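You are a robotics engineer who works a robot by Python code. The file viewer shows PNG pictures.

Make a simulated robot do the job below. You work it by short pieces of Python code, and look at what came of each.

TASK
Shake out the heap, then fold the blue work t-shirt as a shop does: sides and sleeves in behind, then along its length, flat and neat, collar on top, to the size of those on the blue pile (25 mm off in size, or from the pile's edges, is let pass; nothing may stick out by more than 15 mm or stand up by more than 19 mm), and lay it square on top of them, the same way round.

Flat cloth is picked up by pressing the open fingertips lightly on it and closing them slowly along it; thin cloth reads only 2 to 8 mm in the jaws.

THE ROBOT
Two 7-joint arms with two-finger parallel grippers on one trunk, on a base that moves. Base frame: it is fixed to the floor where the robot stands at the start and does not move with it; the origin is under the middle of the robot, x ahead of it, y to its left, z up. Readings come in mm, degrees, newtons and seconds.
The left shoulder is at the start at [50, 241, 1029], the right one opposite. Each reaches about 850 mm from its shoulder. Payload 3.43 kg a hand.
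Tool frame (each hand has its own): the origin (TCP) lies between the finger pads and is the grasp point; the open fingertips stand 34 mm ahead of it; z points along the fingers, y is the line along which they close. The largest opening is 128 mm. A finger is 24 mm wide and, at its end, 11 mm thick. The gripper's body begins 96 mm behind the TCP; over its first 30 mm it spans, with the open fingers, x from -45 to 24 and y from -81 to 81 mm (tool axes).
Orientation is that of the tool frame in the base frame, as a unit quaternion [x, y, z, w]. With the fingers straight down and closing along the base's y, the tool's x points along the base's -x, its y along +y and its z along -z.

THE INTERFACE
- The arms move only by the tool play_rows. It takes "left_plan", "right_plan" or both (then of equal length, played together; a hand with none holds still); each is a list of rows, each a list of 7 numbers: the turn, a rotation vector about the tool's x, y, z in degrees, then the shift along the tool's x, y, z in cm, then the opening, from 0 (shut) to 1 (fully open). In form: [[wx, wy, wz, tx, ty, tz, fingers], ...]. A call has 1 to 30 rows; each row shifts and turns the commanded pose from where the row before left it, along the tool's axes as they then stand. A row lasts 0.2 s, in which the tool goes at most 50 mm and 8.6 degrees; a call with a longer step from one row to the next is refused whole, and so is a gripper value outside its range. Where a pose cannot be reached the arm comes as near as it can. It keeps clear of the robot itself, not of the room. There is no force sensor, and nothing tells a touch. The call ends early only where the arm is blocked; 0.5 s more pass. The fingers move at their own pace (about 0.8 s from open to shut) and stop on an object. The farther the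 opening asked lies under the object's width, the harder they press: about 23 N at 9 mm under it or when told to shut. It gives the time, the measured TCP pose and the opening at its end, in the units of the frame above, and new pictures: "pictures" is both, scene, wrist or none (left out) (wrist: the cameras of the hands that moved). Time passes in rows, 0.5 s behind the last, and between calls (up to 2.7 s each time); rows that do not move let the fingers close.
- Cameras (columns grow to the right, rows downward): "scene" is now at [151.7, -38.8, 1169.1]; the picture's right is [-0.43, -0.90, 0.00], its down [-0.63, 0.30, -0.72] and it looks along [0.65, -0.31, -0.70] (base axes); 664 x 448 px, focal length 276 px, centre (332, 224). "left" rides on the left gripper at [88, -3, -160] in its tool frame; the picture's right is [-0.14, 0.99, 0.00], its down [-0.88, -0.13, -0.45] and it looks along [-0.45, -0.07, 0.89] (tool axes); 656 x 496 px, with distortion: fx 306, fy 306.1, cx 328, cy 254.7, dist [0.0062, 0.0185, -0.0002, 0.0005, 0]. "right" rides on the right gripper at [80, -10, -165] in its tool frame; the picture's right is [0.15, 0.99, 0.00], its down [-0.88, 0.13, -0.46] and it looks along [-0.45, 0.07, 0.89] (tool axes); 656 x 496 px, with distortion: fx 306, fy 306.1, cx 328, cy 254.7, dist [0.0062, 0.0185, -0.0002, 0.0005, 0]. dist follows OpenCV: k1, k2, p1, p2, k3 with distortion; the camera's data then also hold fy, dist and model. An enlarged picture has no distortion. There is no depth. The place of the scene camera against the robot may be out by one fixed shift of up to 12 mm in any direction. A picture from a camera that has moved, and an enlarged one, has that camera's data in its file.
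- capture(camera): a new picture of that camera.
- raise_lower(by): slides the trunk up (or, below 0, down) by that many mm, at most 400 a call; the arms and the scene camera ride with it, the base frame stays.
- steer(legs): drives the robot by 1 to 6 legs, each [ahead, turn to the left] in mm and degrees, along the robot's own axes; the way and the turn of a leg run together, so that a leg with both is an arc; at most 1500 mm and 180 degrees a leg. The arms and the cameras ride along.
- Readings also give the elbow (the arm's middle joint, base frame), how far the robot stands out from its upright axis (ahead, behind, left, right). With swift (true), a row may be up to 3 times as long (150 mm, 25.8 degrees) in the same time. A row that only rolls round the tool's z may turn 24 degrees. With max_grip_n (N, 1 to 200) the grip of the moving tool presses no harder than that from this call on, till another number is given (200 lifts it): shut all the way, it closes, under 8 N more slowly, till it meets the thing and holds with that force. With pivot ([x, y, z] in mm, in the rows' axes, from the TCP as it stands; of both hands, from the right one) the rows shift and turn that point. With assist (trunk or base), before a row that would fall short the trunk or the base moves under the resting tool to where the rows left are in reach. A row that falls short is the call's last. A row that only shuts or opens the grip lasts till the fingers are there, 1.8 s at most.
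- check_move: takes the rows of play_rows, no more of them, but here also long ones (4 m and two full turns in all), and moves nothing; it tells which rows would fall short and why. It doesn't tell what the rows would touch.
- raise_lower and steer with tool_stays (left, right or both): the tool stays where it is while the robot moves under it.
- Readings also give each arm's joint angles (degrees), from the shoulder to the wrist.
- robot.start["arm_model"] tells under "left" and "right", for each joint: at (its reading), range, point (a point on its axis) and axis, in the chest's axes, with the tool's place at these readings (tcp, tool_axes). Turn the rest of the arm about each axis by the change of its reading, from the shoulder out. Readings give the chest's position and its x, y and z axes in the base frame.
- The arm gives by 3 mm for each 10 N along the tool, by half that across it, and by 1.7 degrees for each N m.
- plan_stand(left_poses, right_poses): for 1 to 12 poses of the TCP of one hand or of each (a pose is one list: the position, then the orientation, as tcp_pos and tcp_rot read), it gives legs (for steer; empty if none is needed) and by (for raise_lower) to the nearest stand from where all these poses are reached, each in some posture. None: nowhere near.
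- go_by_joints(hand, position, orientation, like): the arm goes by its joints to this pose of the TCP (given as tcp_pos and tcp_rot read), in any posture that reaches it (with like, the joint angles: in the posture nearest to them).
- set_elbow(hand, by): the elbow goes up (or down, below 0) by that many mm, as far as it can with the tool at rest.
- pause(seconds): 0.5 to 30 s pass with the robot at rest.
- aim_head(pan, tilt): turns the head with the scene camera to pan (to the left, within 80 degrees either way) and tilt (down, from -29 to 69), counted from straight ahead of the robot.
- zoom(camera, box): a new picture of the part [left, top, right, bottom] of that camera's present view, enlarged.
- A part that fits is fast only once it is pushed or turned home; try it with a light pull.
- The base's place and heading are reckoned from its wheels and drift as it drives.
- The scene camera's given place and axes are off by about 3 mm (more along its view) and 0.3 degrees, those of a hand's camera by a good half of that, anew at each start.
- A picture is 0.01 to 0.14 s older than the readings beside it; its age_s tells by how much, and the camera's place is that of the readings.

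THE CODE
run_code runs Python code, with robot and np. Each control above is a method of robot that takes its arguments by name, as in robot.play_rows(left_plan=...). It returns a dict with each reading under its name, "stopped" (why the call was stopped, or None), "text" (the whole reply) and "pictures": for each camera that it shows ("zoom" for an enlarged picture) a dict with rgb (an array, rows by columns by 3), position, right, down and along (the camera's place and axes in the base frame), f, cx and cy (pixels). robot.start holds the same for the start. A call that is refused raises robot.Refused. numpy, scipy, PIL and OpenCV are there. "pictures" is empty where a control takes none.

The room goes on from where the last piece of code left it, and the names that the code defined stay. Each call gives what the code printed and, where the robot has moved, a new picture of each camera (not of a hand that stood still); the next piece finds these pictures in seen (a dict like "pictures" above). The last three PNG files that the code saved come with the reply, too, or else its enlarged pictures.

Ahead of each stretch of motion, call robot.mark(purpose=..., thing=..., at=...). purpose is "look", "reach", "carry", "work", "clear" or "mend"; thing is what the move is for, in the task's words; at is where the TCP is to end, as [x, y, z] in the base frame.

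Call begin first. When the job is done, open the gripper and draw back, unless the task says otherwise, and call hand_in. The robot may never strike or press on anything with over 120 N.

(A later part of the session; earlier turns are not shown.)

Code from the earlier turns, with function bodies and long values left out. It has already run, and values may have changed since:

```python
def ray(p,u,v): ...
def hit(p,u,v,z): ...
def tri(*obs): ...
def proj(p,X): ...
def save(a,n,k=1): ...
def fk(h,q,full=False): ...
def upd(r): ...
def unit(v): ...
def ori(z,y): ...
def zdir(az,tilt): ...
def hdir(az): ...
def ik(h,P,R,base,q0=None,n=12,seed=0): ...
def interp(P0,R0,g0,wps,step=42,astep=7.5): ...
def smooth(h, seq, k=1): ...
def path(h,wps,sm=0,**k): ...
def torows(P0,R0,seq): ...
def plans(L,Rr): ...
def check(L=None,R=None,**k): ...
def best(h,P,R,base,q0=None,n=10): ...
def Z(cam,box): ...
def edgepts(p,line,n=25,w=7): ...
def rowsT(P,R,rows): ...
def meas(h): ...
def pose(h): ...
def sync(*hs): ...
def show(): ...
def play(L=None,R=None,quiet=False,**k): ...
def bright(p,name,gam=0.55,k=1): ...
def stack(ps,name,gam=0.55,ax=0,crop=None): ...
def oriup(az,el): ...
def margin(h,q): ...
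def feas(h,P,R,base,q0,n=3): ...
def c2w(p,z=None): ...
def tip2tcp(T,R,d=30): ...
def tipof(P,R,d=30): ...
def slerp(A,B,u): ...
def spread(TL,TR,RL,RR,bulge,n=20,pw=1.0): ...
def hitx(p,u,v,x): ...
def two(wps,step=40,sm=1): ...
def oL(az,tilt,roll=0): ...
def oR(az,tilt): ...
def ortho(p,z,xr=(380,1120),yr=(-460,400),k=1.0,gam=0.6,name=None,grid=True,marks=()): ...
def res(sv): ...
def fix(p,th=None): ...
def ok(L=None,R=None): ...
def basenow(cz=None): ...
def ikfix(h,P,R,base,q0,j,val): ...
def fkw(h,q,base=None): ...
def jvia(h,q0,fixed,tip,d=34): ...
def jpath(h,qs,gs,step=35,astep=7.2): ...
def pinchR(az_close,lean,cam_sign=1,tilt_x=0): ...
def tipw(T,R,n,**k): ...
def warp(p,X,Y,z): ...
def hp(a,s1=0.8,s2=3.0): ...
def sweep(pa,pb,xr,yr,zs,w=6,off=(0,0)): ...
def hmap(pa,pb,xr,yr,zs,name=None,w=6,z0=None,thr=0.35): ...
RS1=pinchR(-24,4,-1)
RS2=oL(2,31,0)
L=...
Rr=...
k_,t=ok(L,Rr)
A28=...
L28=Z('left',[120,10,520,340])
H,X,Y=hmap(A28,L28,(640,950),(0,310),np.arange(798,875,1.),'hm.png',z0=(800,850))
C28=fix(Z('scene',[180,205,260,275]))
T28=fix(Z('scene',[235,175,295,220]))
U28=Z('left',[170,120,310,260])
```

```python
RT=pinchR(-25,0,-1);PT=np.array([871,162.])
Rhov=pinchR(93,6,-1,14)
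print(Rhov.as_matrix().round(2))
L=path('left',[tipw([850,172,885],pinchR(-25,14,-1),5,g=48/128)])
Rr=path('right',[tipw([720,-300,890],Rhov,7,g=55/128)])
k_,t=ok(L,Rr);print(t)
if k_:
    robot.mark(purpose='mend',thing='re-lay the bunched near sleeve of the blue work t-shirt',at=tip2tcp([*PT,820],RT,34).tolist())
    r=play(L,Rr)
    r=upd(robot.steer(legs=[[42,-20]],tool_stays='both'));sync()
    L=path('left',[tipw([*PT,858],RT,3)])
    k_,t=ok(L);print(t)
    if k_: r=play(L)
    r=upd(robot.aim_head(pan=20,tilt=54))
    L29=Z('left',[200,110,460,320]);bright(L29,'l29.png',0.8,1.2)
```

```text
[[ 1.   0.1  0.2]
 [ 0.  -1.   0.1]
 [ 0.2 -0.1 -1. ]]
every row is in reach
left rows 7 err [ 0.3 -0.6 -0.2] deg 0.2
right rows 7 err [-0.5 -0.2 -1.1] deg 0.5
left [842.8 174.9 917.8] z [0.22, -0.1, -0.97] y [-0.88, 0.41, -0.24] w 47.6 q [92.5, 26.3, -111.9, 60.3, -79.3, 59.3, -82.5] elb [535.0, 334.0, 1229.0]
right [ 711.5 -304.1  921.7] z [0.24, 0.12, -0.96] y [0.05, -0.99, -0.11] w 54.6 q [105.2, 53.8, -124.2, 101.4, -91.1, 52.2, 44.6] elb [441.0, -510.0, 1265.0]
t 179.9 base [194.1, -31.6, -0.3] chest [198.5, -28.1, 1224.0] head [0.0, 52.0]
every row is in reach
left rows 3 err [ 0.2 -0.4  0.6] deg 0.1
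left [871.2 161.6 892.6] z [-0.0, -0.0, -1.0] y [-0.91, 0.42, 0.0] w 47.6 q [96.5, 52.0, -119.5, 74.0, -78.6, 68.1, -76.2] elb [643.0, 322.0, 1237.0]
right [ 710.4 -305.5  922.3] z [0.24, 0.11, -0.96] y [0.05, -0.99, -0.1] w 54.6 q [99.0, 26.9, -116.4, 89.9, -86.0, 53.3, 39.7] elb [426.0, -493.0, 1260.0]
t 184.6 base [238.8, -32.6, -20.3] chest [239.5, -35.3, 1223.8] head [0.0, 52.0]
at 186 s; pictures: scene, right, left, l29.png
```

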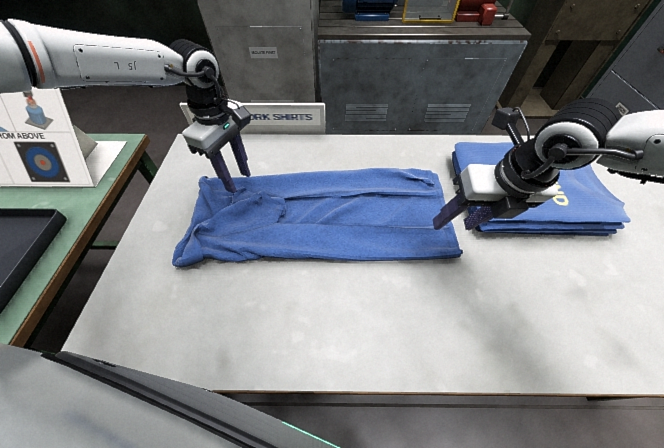

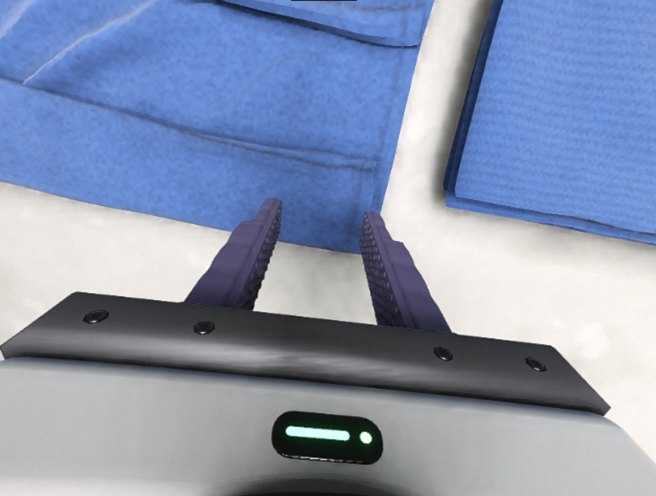

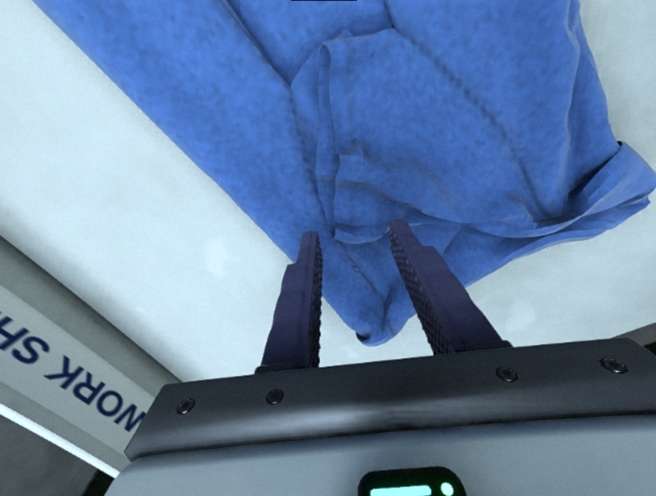

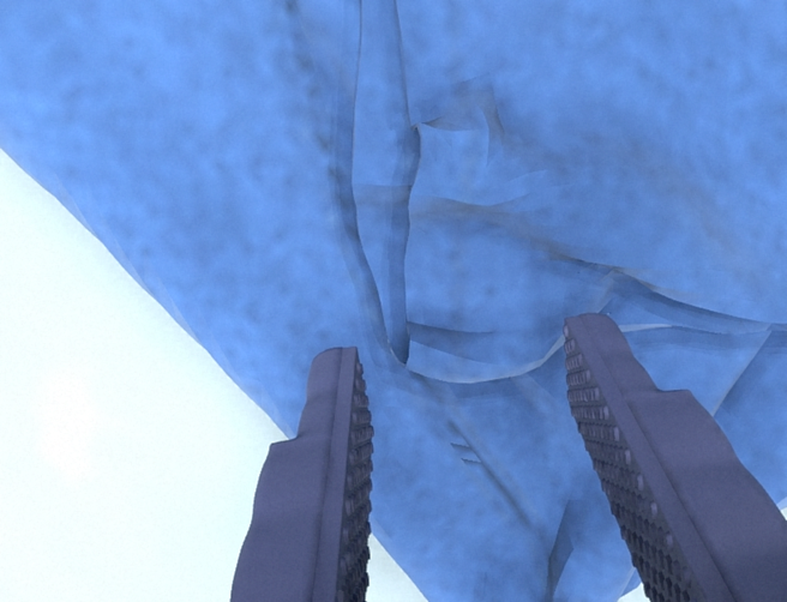

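```python
tp=hit(L29,406/1.2,368/1.2,832);print(tp,hit(L29,520/1.2,374/1.2,826))
c25=hdir(-25);PT=(tp-15*c25+10*hdir(-115))[:2];print(PT)
L=path('left',[tipw([*PT,832],RT,2),tipw([*PT,818],RT,2),tipw([*(PT-7*c25[:2]),817.5],RT,7,g=0),tipw([*(PT-7*c25[:2]),818.5],RT,2),tipw([*(PT-9*c25[:2]),850],RT,2)])
robot.mark(purpose='mend',thing='re-lay the bunched near sleeve of the blue work t-shirt',at=L[-1][0].tolist())
r=play(L)
L29=Z('left',[200,110,460,320]);bright(L29,'l29.png',0.8,1.0)
A29=fix(Z('scene',[165,165,315,275]));bright(A29,'a29.png',0.8,1.3)
```

```text
[888.4 161.6 832. ] [863.7 183.2 826. ]
[870.6 158.9]
left rows 15 err [ 0.2 -0.1  0.1] deg 0.3
left [862.6 162.6 884.1] z [0.0, 0.0, -1.0] y [-0.91, 0.42, -0.0] w 2.0 q [95.7, 53.5, -119.0, 76.9, -80.7, 66.9, -74.2] elb [639.0, 329.0, 1234.0]
right [ 710.6 -305.8  921.9] z [0.24, 0.11, -0.96] y [0.05, -0.99, -0.1] w 54.6 q [99.0, 26.9, -116.4, 89.9, -86.0, 53.3, 39.6] elb [426.0, -493.0, 1259.0]
t 189.2 base [238.9, -32.6, -20.3] chest [239.9, -35.5, 1223.8] head [20.1, 54.1]
at 189 s; pictures: scene, left, l29.png, a29.png
```

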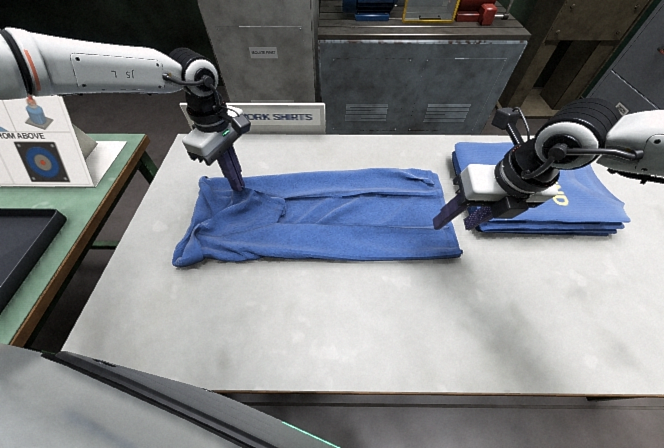

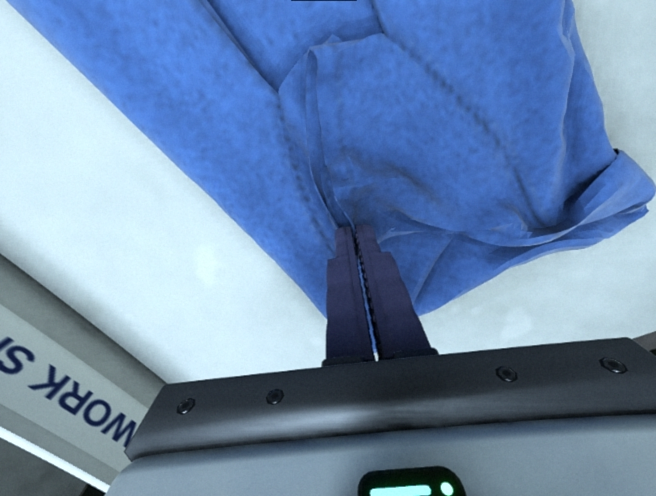

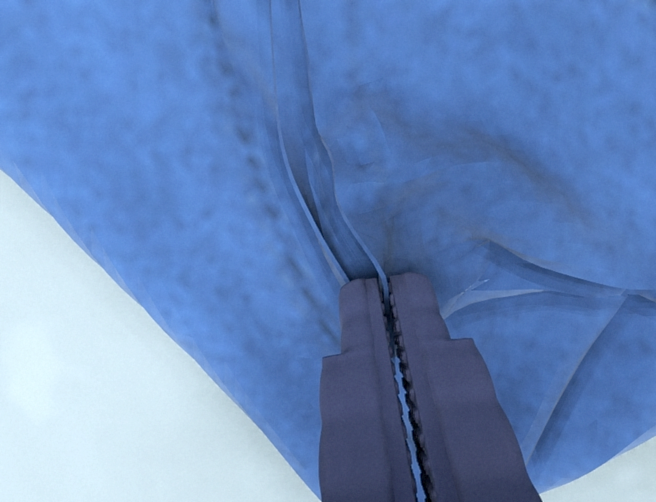

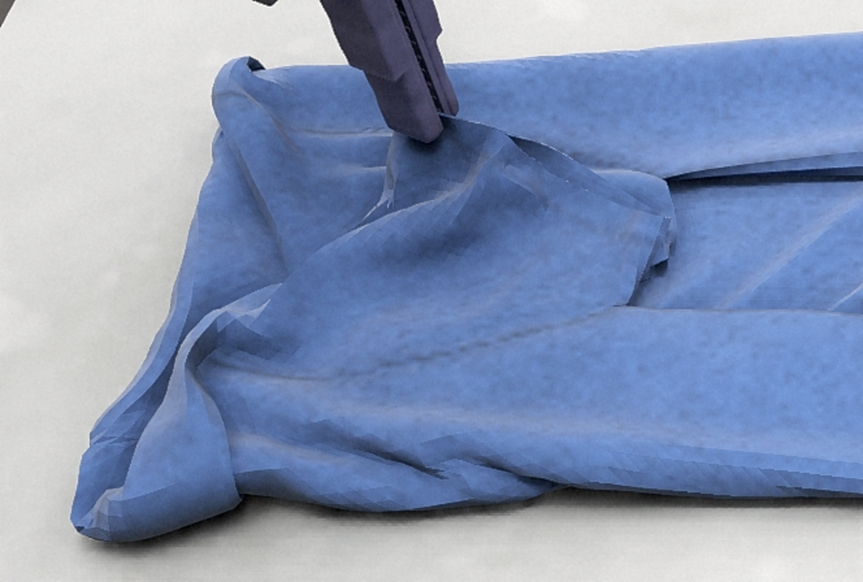

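```python
RA=pinchR(-25,-8,-1,22)
L=path('left',[tipw([865,163,925],RT,3),tipw([795,157,1005],slerp(RT,RA,0.4),4),tipw([720,150,1030],slerp(RT,RA,0.75),3),tipw([655,146,1032],RA,3)],sm=1)
k_,t=ok(L);print(t)
if k_:
    r=play(L)
    A30=fix(Z('scene',[130,130,370,330]));bright(A30,'a30.png',0.7,1.4)
```

```text
every row is in reach
left rows 13 err [ 0.3 -0.1 -0.1] deg 0.3
left [ 664.7  155.6 1063.1] z [-0.27, -0.28, -0.92] y [-0.9, 0.42, 0.14] w 2.0 q [119.3, 82.8, -110.6, 113.9, -60.4, 93.0, -60.8] elb [526.0, 442.0, 1245.0]
right [ 710.6 -305.9  921.8] z [0.24, 0.11, -0.96] y [0.04, -0.99, -0.1] w 54.6 q [99.0, 27.0, -116.3, 90.0, -85.9, 53.3, 39.6] elb [425.0, -493.0, 1259.0]
t 192.2 base [238.9, -32.6, -20.3] chest [239.9, -35.6, 1223.0] head [20.1, 54.1]
at 193 s; pictures: scene, left, a30.png
```

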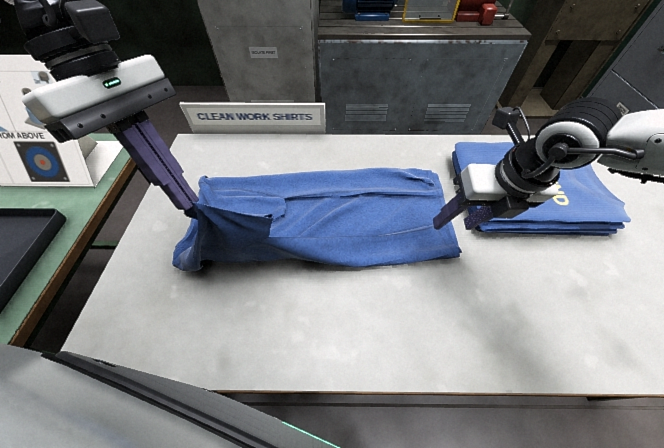

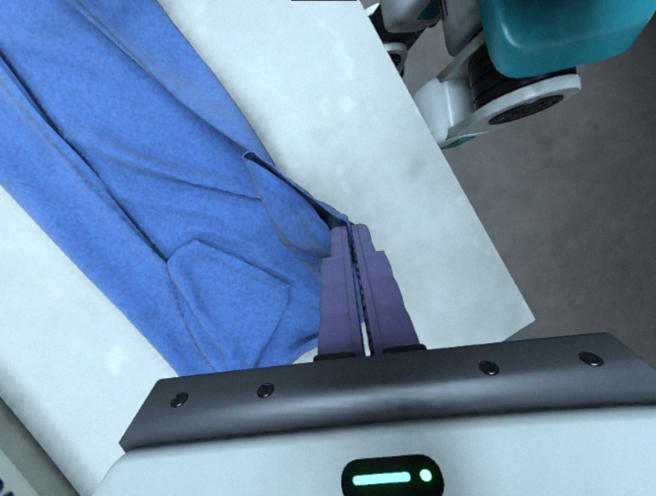

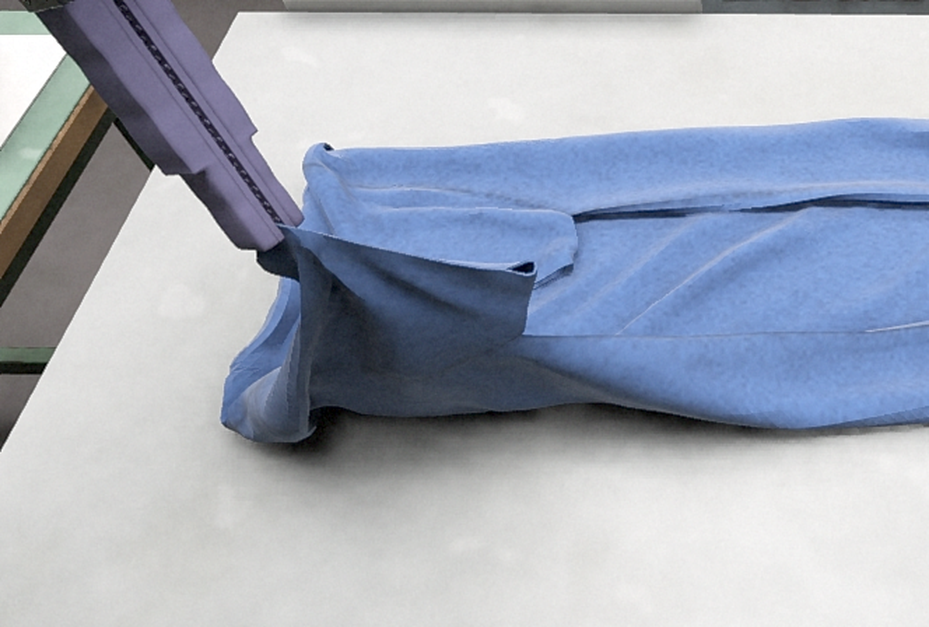

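```python
R30=Z('right',[180,60,480,290]);ortho(R30,808,xr=(650,830),yr=(-410,-230),k=3.5,name='or.png',gam=0.8)
print(hit(seen['right'],386,205,805),hit(seen['right'],395,130,805),hit(seen['right'],330,249,806),hit(seen['right'],375,167,812))
```

```text
[ 734.9 -353.3  805. ] [ 799.9 -346.1  805. ] [ 683.6 -310.2  806. ] [ 765.7 -335.3  812. ]
at 193 s; pictures: or.png
```

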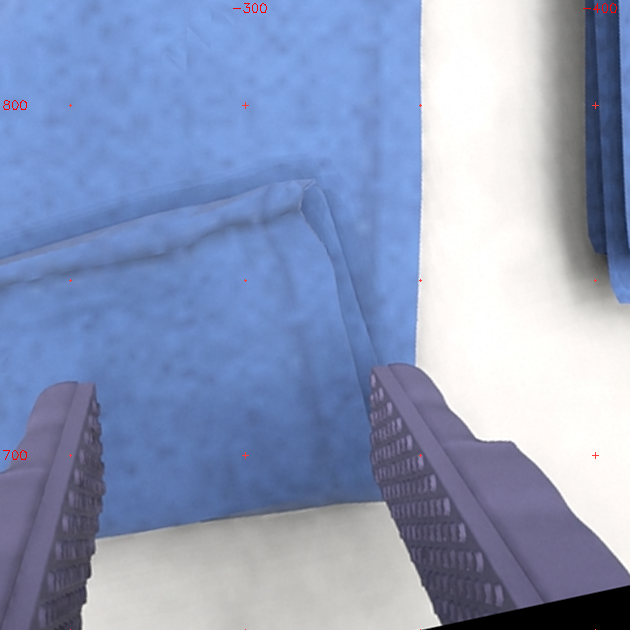

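```python
RH=pinchR(10,0,1);c10=hdir(10)[:2];PH=np.array([757,-299.])
Rr=path('right',[tipw([*PH,850],RH,12,g=48/128),tipw([*PH,820],RH,2),tipw([*PH,808],RH,2),tipw([*(PH-8*c10),807.5],RH,7,g=0),tipw([*(PH-8*c10),808.5],RH,2),tipw([*(PH-12*c10),830],RH,2)])
k_,t=ok(None,Rr);print(t)
if k_:
    robot.mark(purpose='mend',thing='near hem corner of the blue work t-shirt, to redo the near fold',at=Rr[-3][0].tolist())
    r=play(None,Rr)
    R31=Z('right',[180,60,480,290]);bright(R31,'r31.png',0.8)
```

```text
every row is in reach
right rows 27 err [ 0.1 -0.1  0.3] deg 0.1
left [ 664.5  155.8 1062.9] z [-0.27, -0.28, -0.92] y [-0.9, 0.42, 0.14] w 2.0 q [119.2, 82.7, -110.7, 113.8, -60.3, 93.0, -60.8] elb [526.0, 441.0, 1246.0]
right [ 745.3 -301.2  864.3] z [0.0, 0.0, -1.0] y [0.98, 0.18, 0.0] w 3.6 q [87.0, 8.4, -111.8, 56.6, -79.9, 69.9, -73.3] elb [484.0, -411.0, 1200.0]
t 198.5 base [238.9, -32.6, -20.3] chest [239.8, -35.5, 1223.5] head [20.1, 54.1]
at 199 s; pictures: scene, right, r31.png
```

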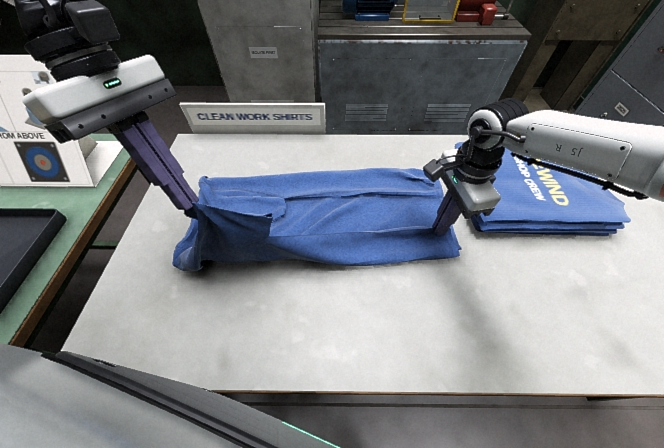

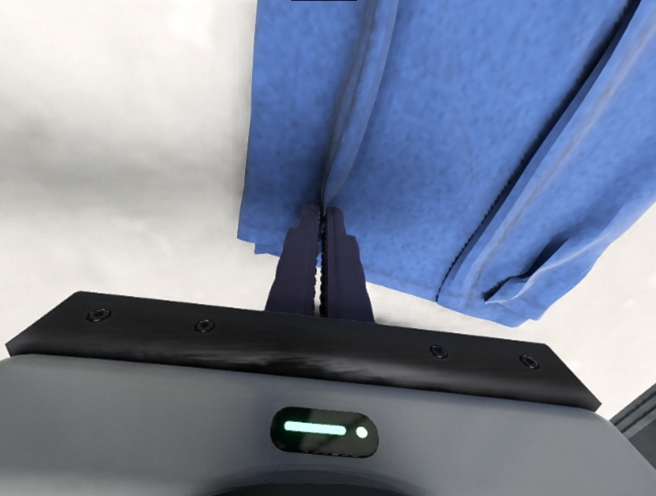

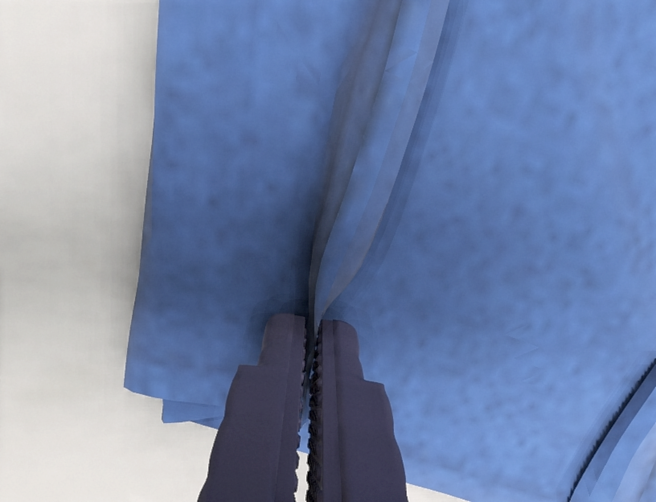

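```python
for RA2 in (pinchR(-15,-25,-1,28),pinchR(-15,-15,-1,35),pinchR(-25,-10,-1,40),pinchR(0,-10,-1,35)):
    L=path('left',[tipw([575,139,1000],slerp(RA,RA2,0.5),5),tipw([495,131,935],RA2,6)],sm=1)
    RH2=pinchR(6,12,1)
    Rr=path('right',[tipw([692,-322,866],slerp(RH,RH2,0.5),5),tipw([646,-340,830],RH2,6)],sm=1)
    k_,t=ok(L,Rr);print(t[:150])
    if k_: break
if k_:
    robot.mark(purpose='mend',thing='near side of the blue work t-shirt: open it and draw it flat',at=L[-1][0].tolist())
    r=play(L,Rr)
    Z32=fix(Z('scene',[130,140,500,390]));ortho(Z32,805,name='o32.png',k=1.2,xr=(450,1020),yr=(-420,340));bright(Z32,'z32.png',0.7,1.4)
```

```text
every row is in reach
left rows 11 err [ 0.1  0.1 -0.4] deg 0.4
right rows 11 err [ 0.3 -0.2 -0.2] deg 0.4
left [511.5 143.2 961.8] z [-0.48, -0.36, -0.8] y [-0.88, 0.24, 0.42] w 2.0 q [107.7, 97.7, -123.4, 135.0, -65.6, 79.0, -46.6] elb [458.0, 471.0, 1204.0]
right [ 639.3 -340.9  863.1] z [0.2, 0.02, -0.98] y [0.97, 0.11, 0.2] w 3.6 q [93.9, 35.5, -119.1, 102.3, -102.2, 54.5, -44.9] elb [393.0, -525.0, 1231.0]
t 201.6 base [238.9, -32.6, -20.3] chest [239.9, -35.5, 1222.4] head [20.1, 54.1]
at 202 s; pictures: scene, right, left, o32.png, z32.png
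```

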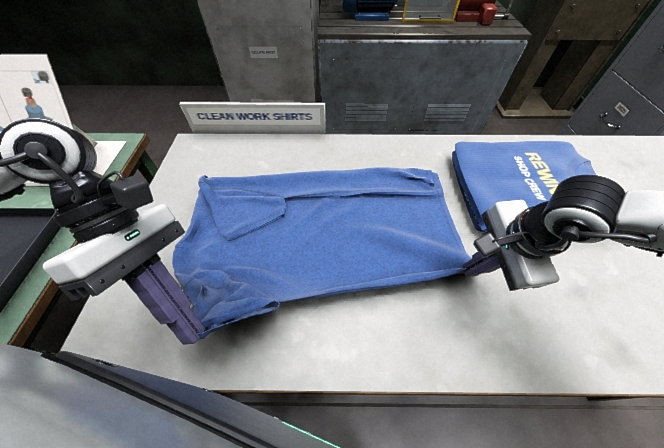

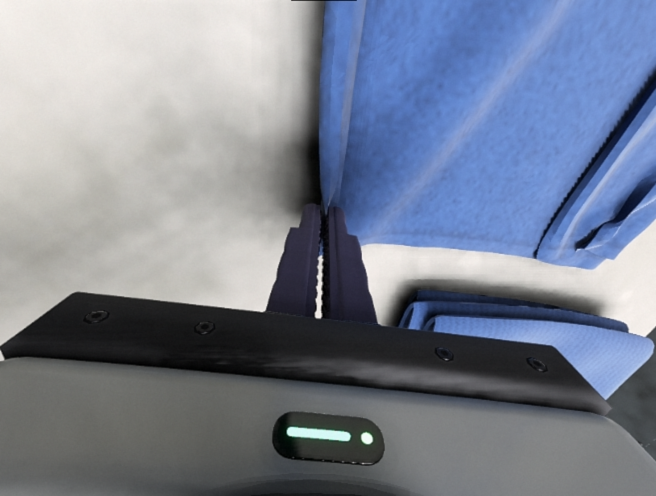

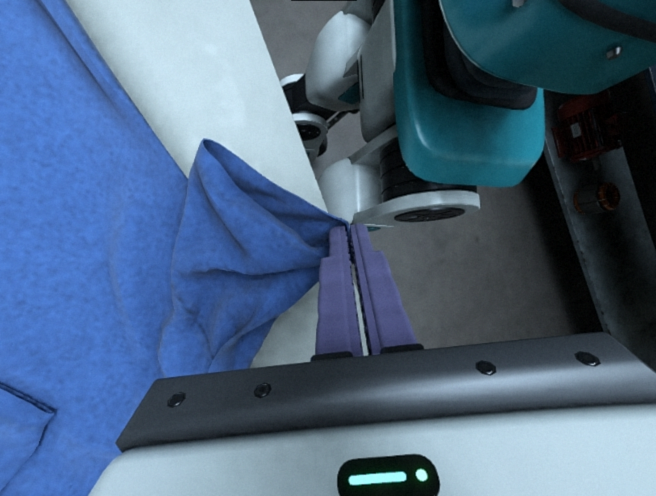

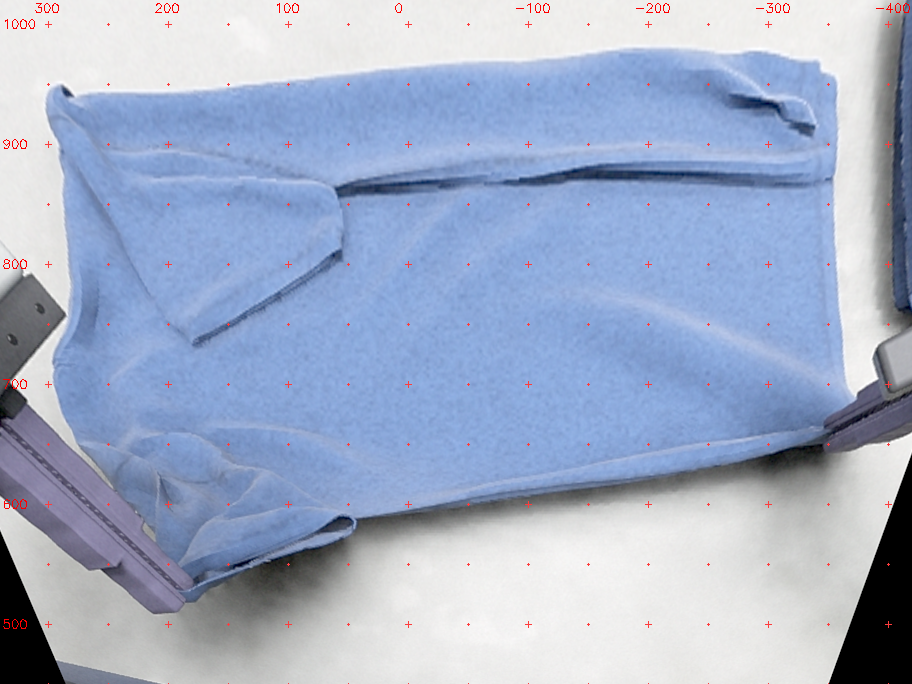

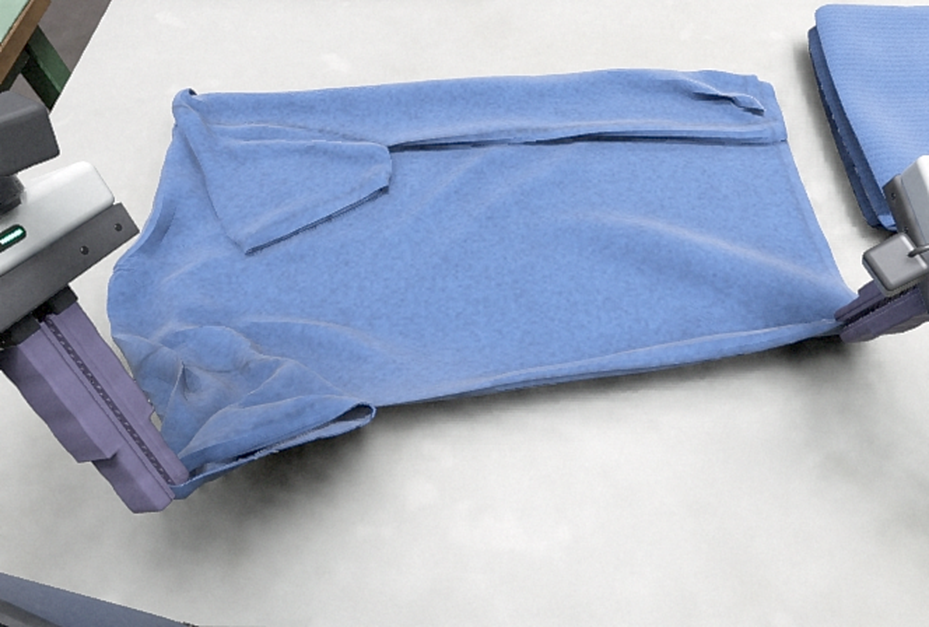

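```python
A32=fix(Z('scene',[155,225,295,350]));bright(A32,'a32.png',0.7,1.4)
L32=Z('left',[100,120,380,380]);bright(L32,'l32.png',0.7,1.4)
H,X,Y=hmap(A32,L32,(480,740),(0,300),np.arange(798,940,1.5),'hm.png',z0=(800,930),w=5)
```

```text
offset 4.5 score 0.77 valid 0.49
at 202 s; pictures: a32.png, l32.png, hm.png
```

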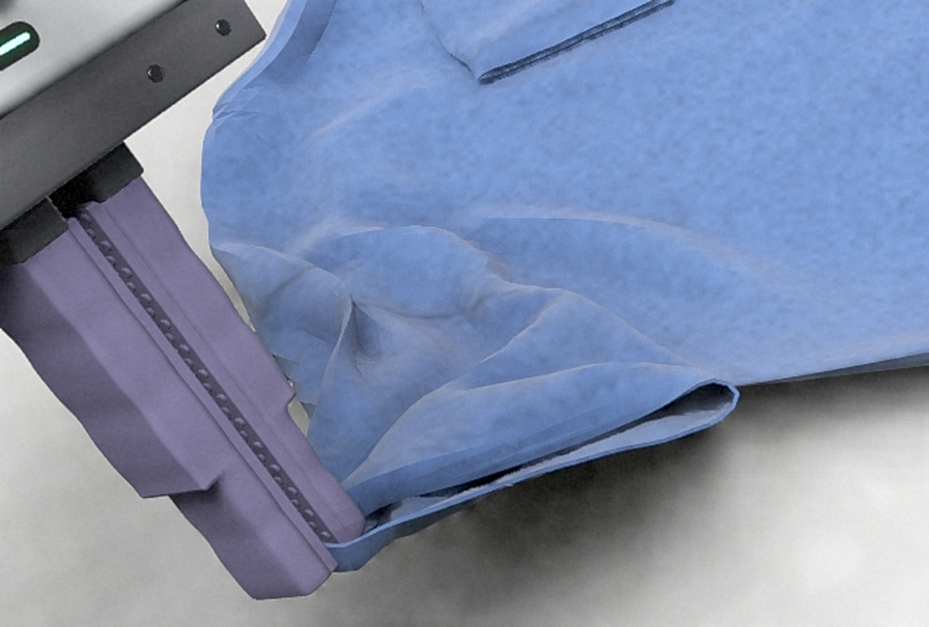

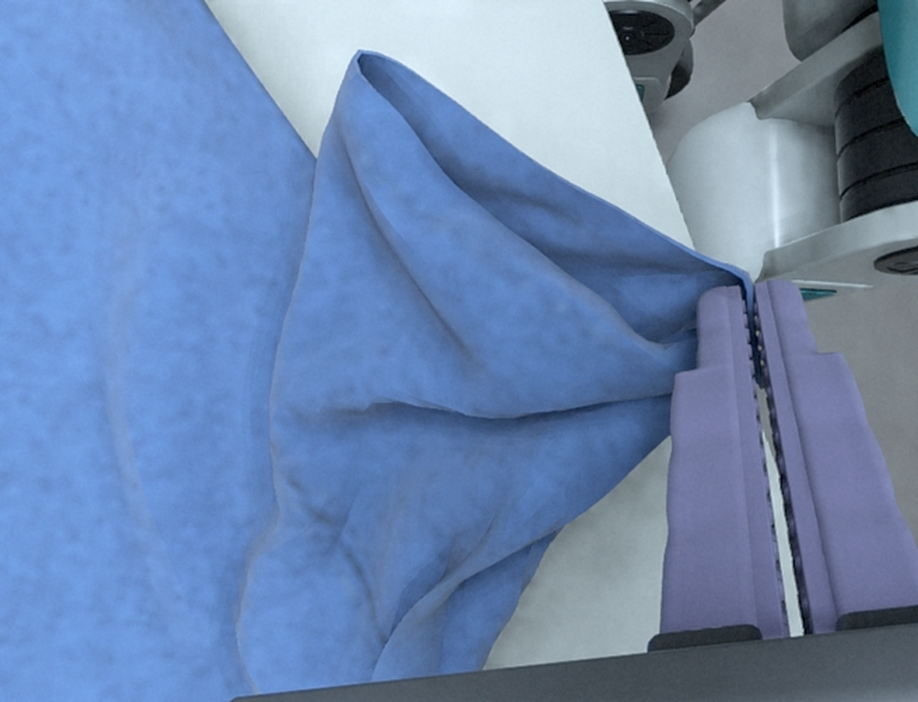

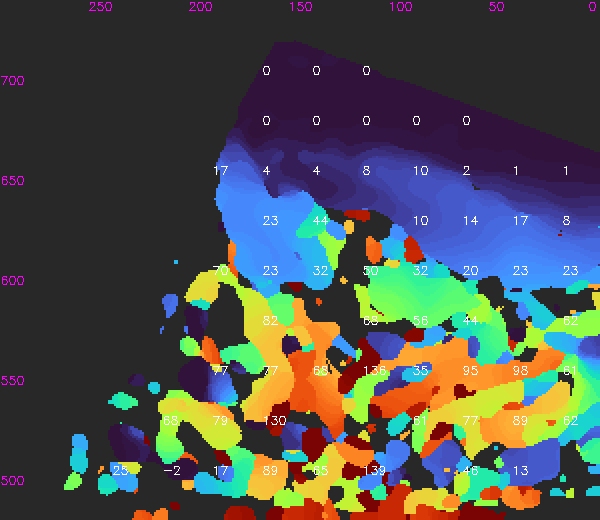

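```python
RTe=pinchR(-25,-4,-1);RHe=pinchR(5,-15,1)
L=path('left',[tipw([482,110,938],RA2,2),tipw([566,111,1012],slerp(RA2,RA,0.5),4),tipw([664,116,1038],RA,4),tipw([780,123,1003],slerp(RA,RTe,0.45),5),tipw([863,129,917],slerp(RA,RTe,0.8),5),tipw([892,132,832],RTe,4)],sm=1)
Rr=path('right',[tipw([646,-340,832],RH2,2),tipw([662,-339,850],pinchR(6,7,1),4),tipw([688,-337,860],pinchR(6,0,1),4),tipw([718,-335,852],pinchR(5,-7,1),5),tipw([740,-333,836],pinchR(5,-12,1),5),tipw([750,-332,819],RHe,4)],sm=1)
k_,t=ok(L,Rr);print(t)
if k_:
    robot.mark(purpose='work',thing='fold the near side and sleeve of the blue work t-shirt in behind',at=L[-1][0].tolist())
    r=play(L,Rr)
    Z33=fix(Z('scene',[150,150,490,290]));ortho(Z33,810,name='o33.png',k=1.3,xr=(600,1020),yr=(-420,340))
    A33=fix(Z('scene',[165,165,315,275]));bright(A33,'a33.png',0.8,1.4)
```

```text
right hand would fall short: row 22, 23, 24 (row 22: the arm is stretched; short by 5.0 mm and 1.0 degrees; no clear posture reaches the last pose from here; it does with the base 100.0 mm ahead and 0.0 to the left; it does with the tool turned by [3.0, -30.0, 0.0] degrees about the base axes; with assist the robot looks for a place from which the rows are in reach)
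at 202 s; pictures: scene
```

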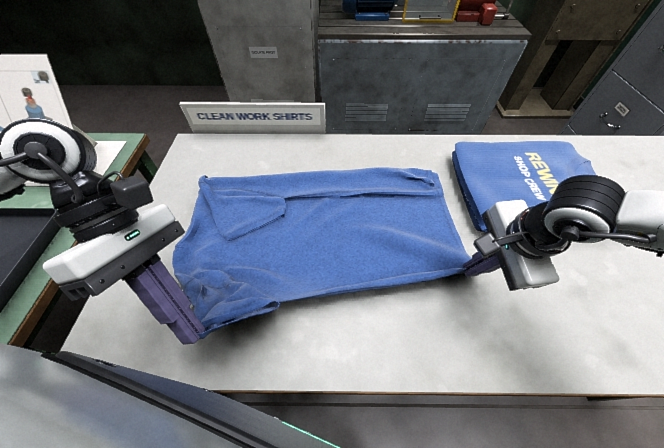

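```python
RHe=pinchR(5,-5,1)
Rr=path('right',[tipw([646,-340,832],RH2,2),tipw([662,-339,850],pinchR(6,7,1),4),tipw([688,-337,860],pinchR(6,2,1),4),tipw([718,-335,852],pinchR(5,-2,1),5),tipw([740,-333,836],pinchR(5,-4,1),5),tipw([750,-332,818],RHe,4)],sm=1)
k_,t=ok(L,Rr);print(t)
if k_:
    robot.mark(purpose='work',thing='fold the near side and sleeve of the blue work t-shirt in behind',at=L[-1][0].tolist())
    r=play(L,Rr)
    Z33=fix(Z('scene',[150,150,490,290]));ortho(Z33,810,name='o33.png',k=1.3,xr=(600,1020),yr=(-420,340))
    A33=fix(Z('scene',[165,165,315,275]));bright(A33,'a33.png',0.8,1.4)
```

```text
every row is in reach
left rows 24 err [ 0.3  0.1 -0.3] deg 0.3
right rows 24 err [ 0.  -0.1  0.1] deg 0.5
left [894.4 131.1 865.6] z [-0.06, 0.03, -1.0] y [-0.9, 0.43, 0.07] w 2.0 q [89.8, 40.0, -118.0, 56.8, -73.2, 70.7, -81.8] elb [668.0, 262.0, 1214.0]
right [ 753.  -331.8  852. ] z [-0.08, -0.01, -1.0] y [0.99, 0.09, -0.08] w 3.6 q [83.1, 3.6, -110.9, 39.9, -77.1, 75.8, -80.0] elb [492.0, -386.0, 1180.0]
t 207.2 base [238.9, -32.6, -20.3] chest [239.7, -35.5, 1224.4] head [20.1, 54.1]
at 207 s; pictures: scene, right, left, o33.png, a33.png
```

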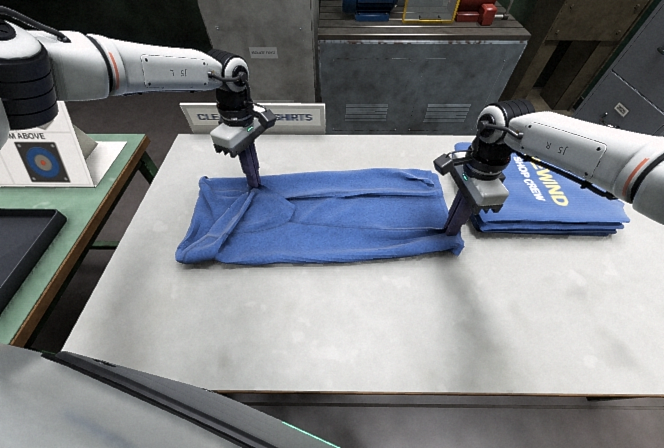

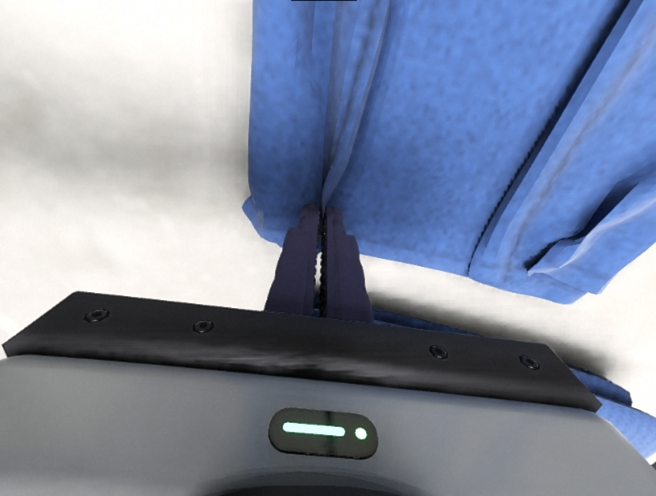

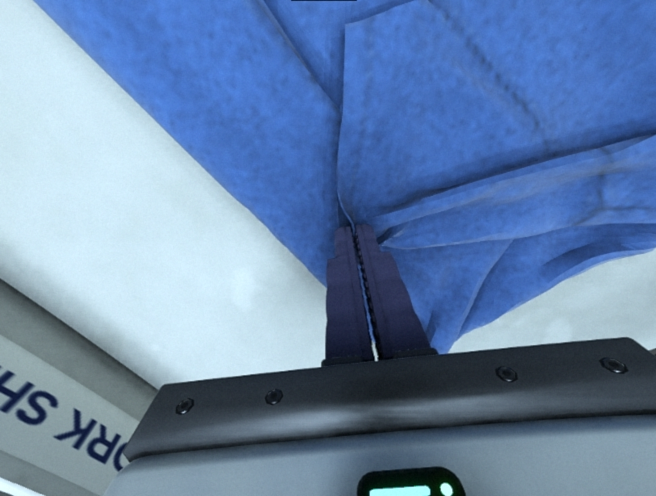

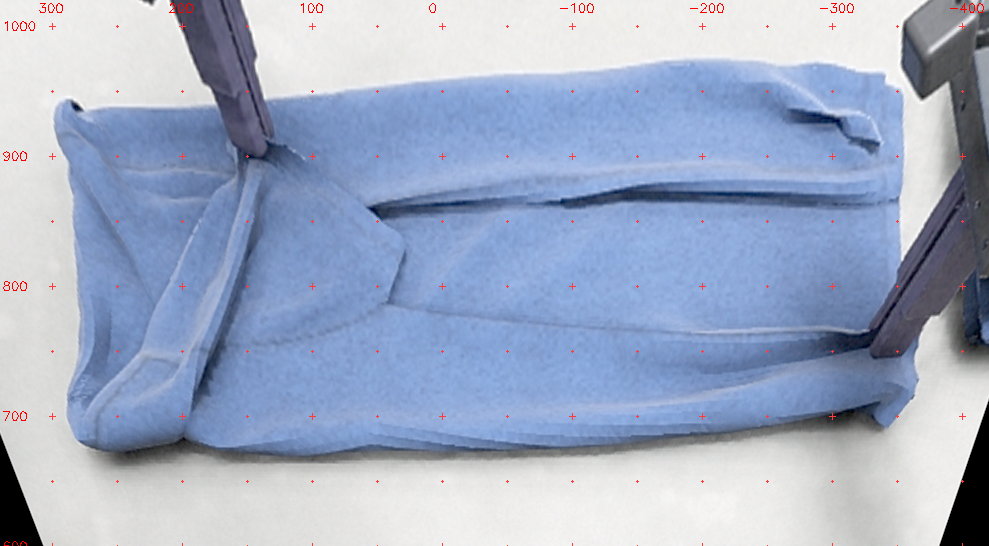

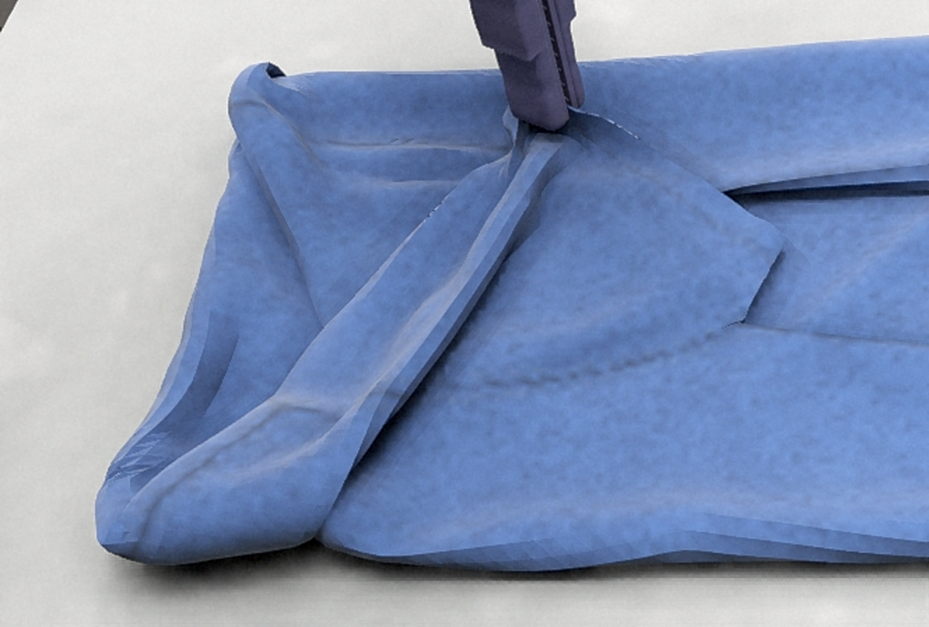

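```python
L=path('left',[tipw([880,132,890],RTe,2),tipw([825,130,935],RTe,3),tipw([838,133,880],RTe,3),tipw([864,136,830],RTe,3)],sm=1)
Rr=path('right',[tipw([742,-333,832],RHe,2),tipw([722,-336,845],RHe,3),tipw([726,-338,832],RHe,3),tipw([733,-339,817],RHe,3)],sm=1)
r=play(L,Rr)
Z34=fix(Z('scene',[150,150,490,290]));ortho(Z34,810,name='o34.png',k=1.3,xr=(600,1020),yr=(-420,340))
A34=fix(Z('scene',[165,165,315,275]));bright(A34,'a34.png',0.8,1.4)
```

```text
left rows 11 err [ 0.7  0.2 -0.1] deg 0.3
right rows 11 err [ 0.2  0.3 -0.2] deg 0.2
left [866.8 135.2 863.8] z [-0.06, 0.03, -1.0] y [-0.9, 0.43, 0.07] w 2.0 q [91.8, 45.2, -118.9, 67.7, -76.3, 69.0, -76.0] elb [659.0, 288.0, 1221.0]
right [ 736.2 -338.4  850.7] z [-0.09, -0.01, -1.0] y [0.99, 0.09, -0.09] w 3.6 q [84.3, 8.3, -111.2, 48.2, -78.0, 74.8, -76.7] elb [483.0, -410.0, 1186.0]
t 209.9 base [238.9, -32.6, -20.3] chest [239.8, -35.4, 1223.7] head [20.1, 54.1]
at 210 s; pictures: scene, right, left, o34.png, a34.png
```

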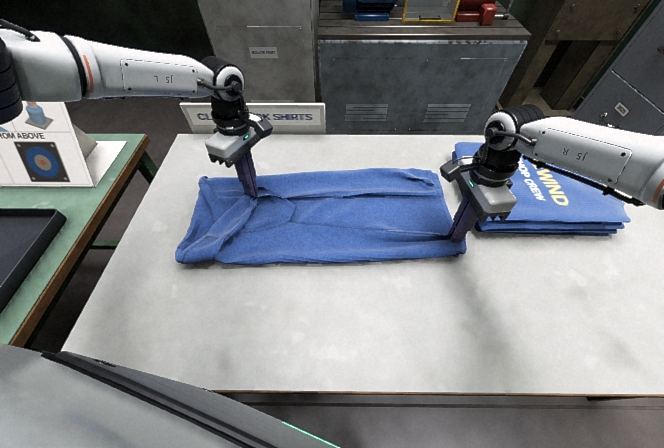

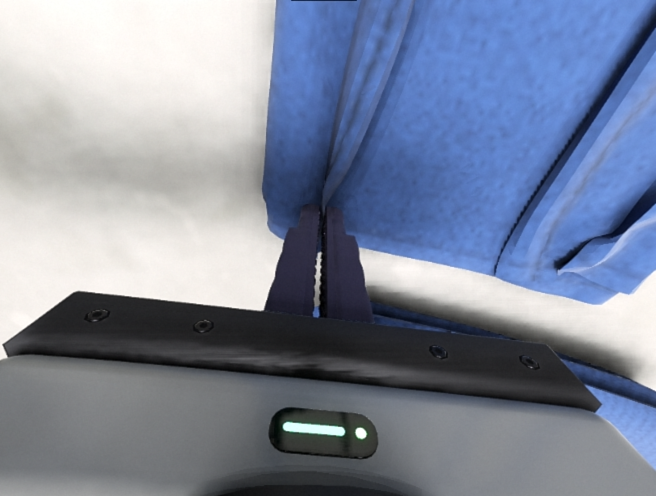

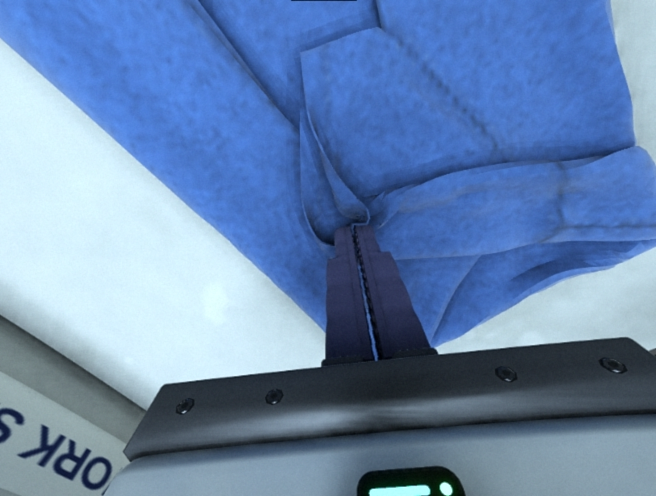

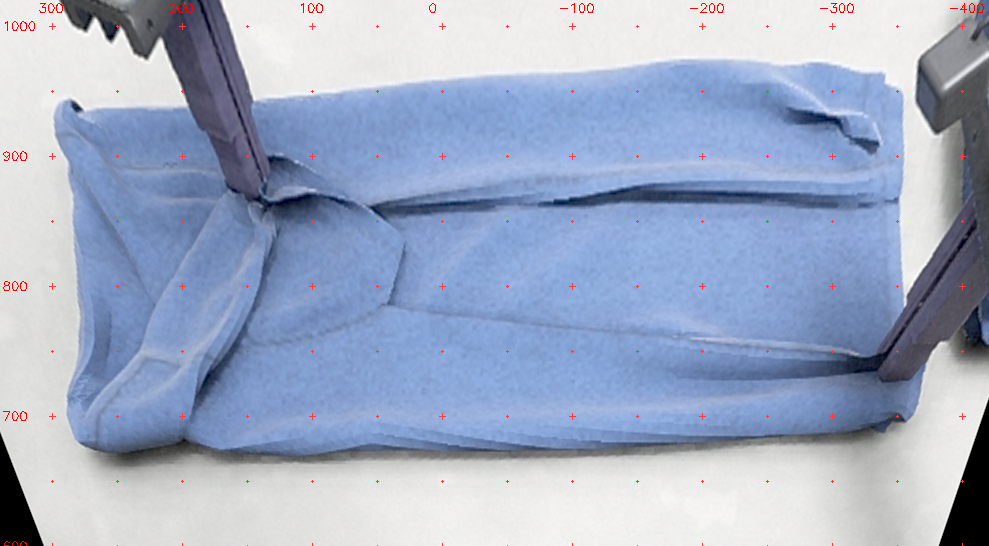

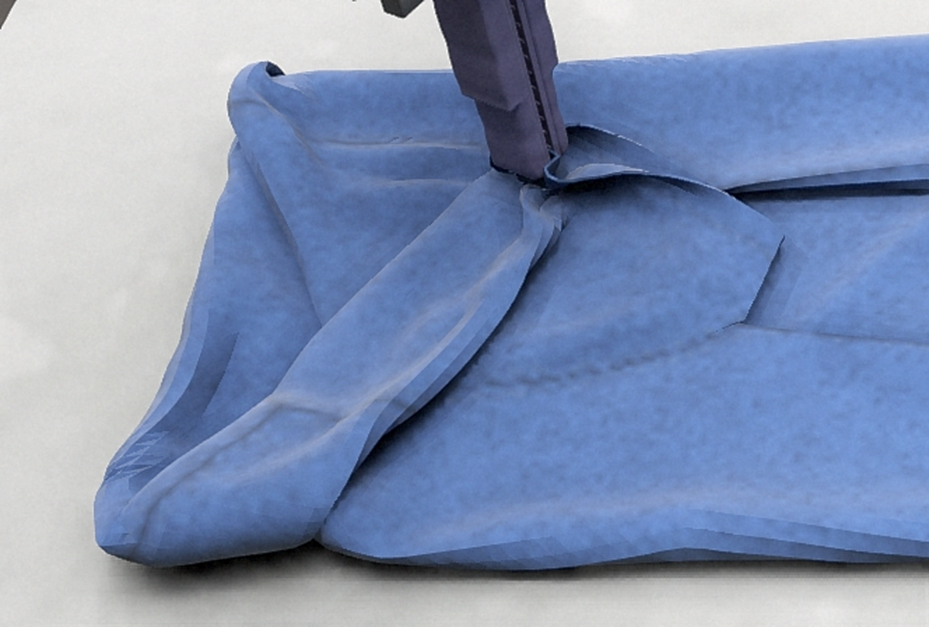

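```python
RV=pinchR(-30,0,-1,10)
L=path('left',[tipw([886,134,830],RTe,2),tipw([887,134,828],RTe,1,g=20/128),tipw([889,134,829],RTe,2),tipw([896,133,850],RTe,1),tipw([860,160,895],RTe,2),tipw([745,245,895],RV,4)],sm=1)
k_,t=ok(L);print(t)
if k_:
    robot.mark(purpose='reach',thing='pleat at the near shoulder of the blue work t-shirt',at=L[-1][0].tolist())
    r=play(L)
    A35=fix(Z('scene',[165,165,315,275]));bright(A35,'a35.png',0.8,1.3)
    L35=Z('left',[130,0,560,350]);bright(L35,'l35.png',0.8,1.3)
    H,X,Y=hmap(A35,L35,(640,950),(0,310),np.arange(796,875,1.),'hm.png',z0=(800,850))
```

```text
every row is in reach
left rows 12 err [ 0.7 -0.1 -0.3] deg 0.3
left [748.7 250.  928.2] z [-0.08, -0.15, -0.99] y [-0.87, 0.5, -0.0] w 20.1 q [106.0, 84.4, -118.5, 101.3, -81.0, 76.2, -85.5] elb [522.0, 445.0, 1227.0]
right [ 736.6 -339.1  850.9] z [-0.09, -0.01, -1.0] y [0.99, 0.09, -0.09] w 3.6 q [84.4, 8.4, -111.2, 48.3, -78.0, 74.8, -76.6] elb [483.0, -410.0, 1185.0]
t 213.0 base [238.9, -32.6, -20.3] chest [240.1, -35.6, 1222.8] head [20.0, 54.1]
offset 4.5 score 0.87 valid 0.69
at 213 s; pictures: scene, left, a35.png, l35.png, hm.png
```

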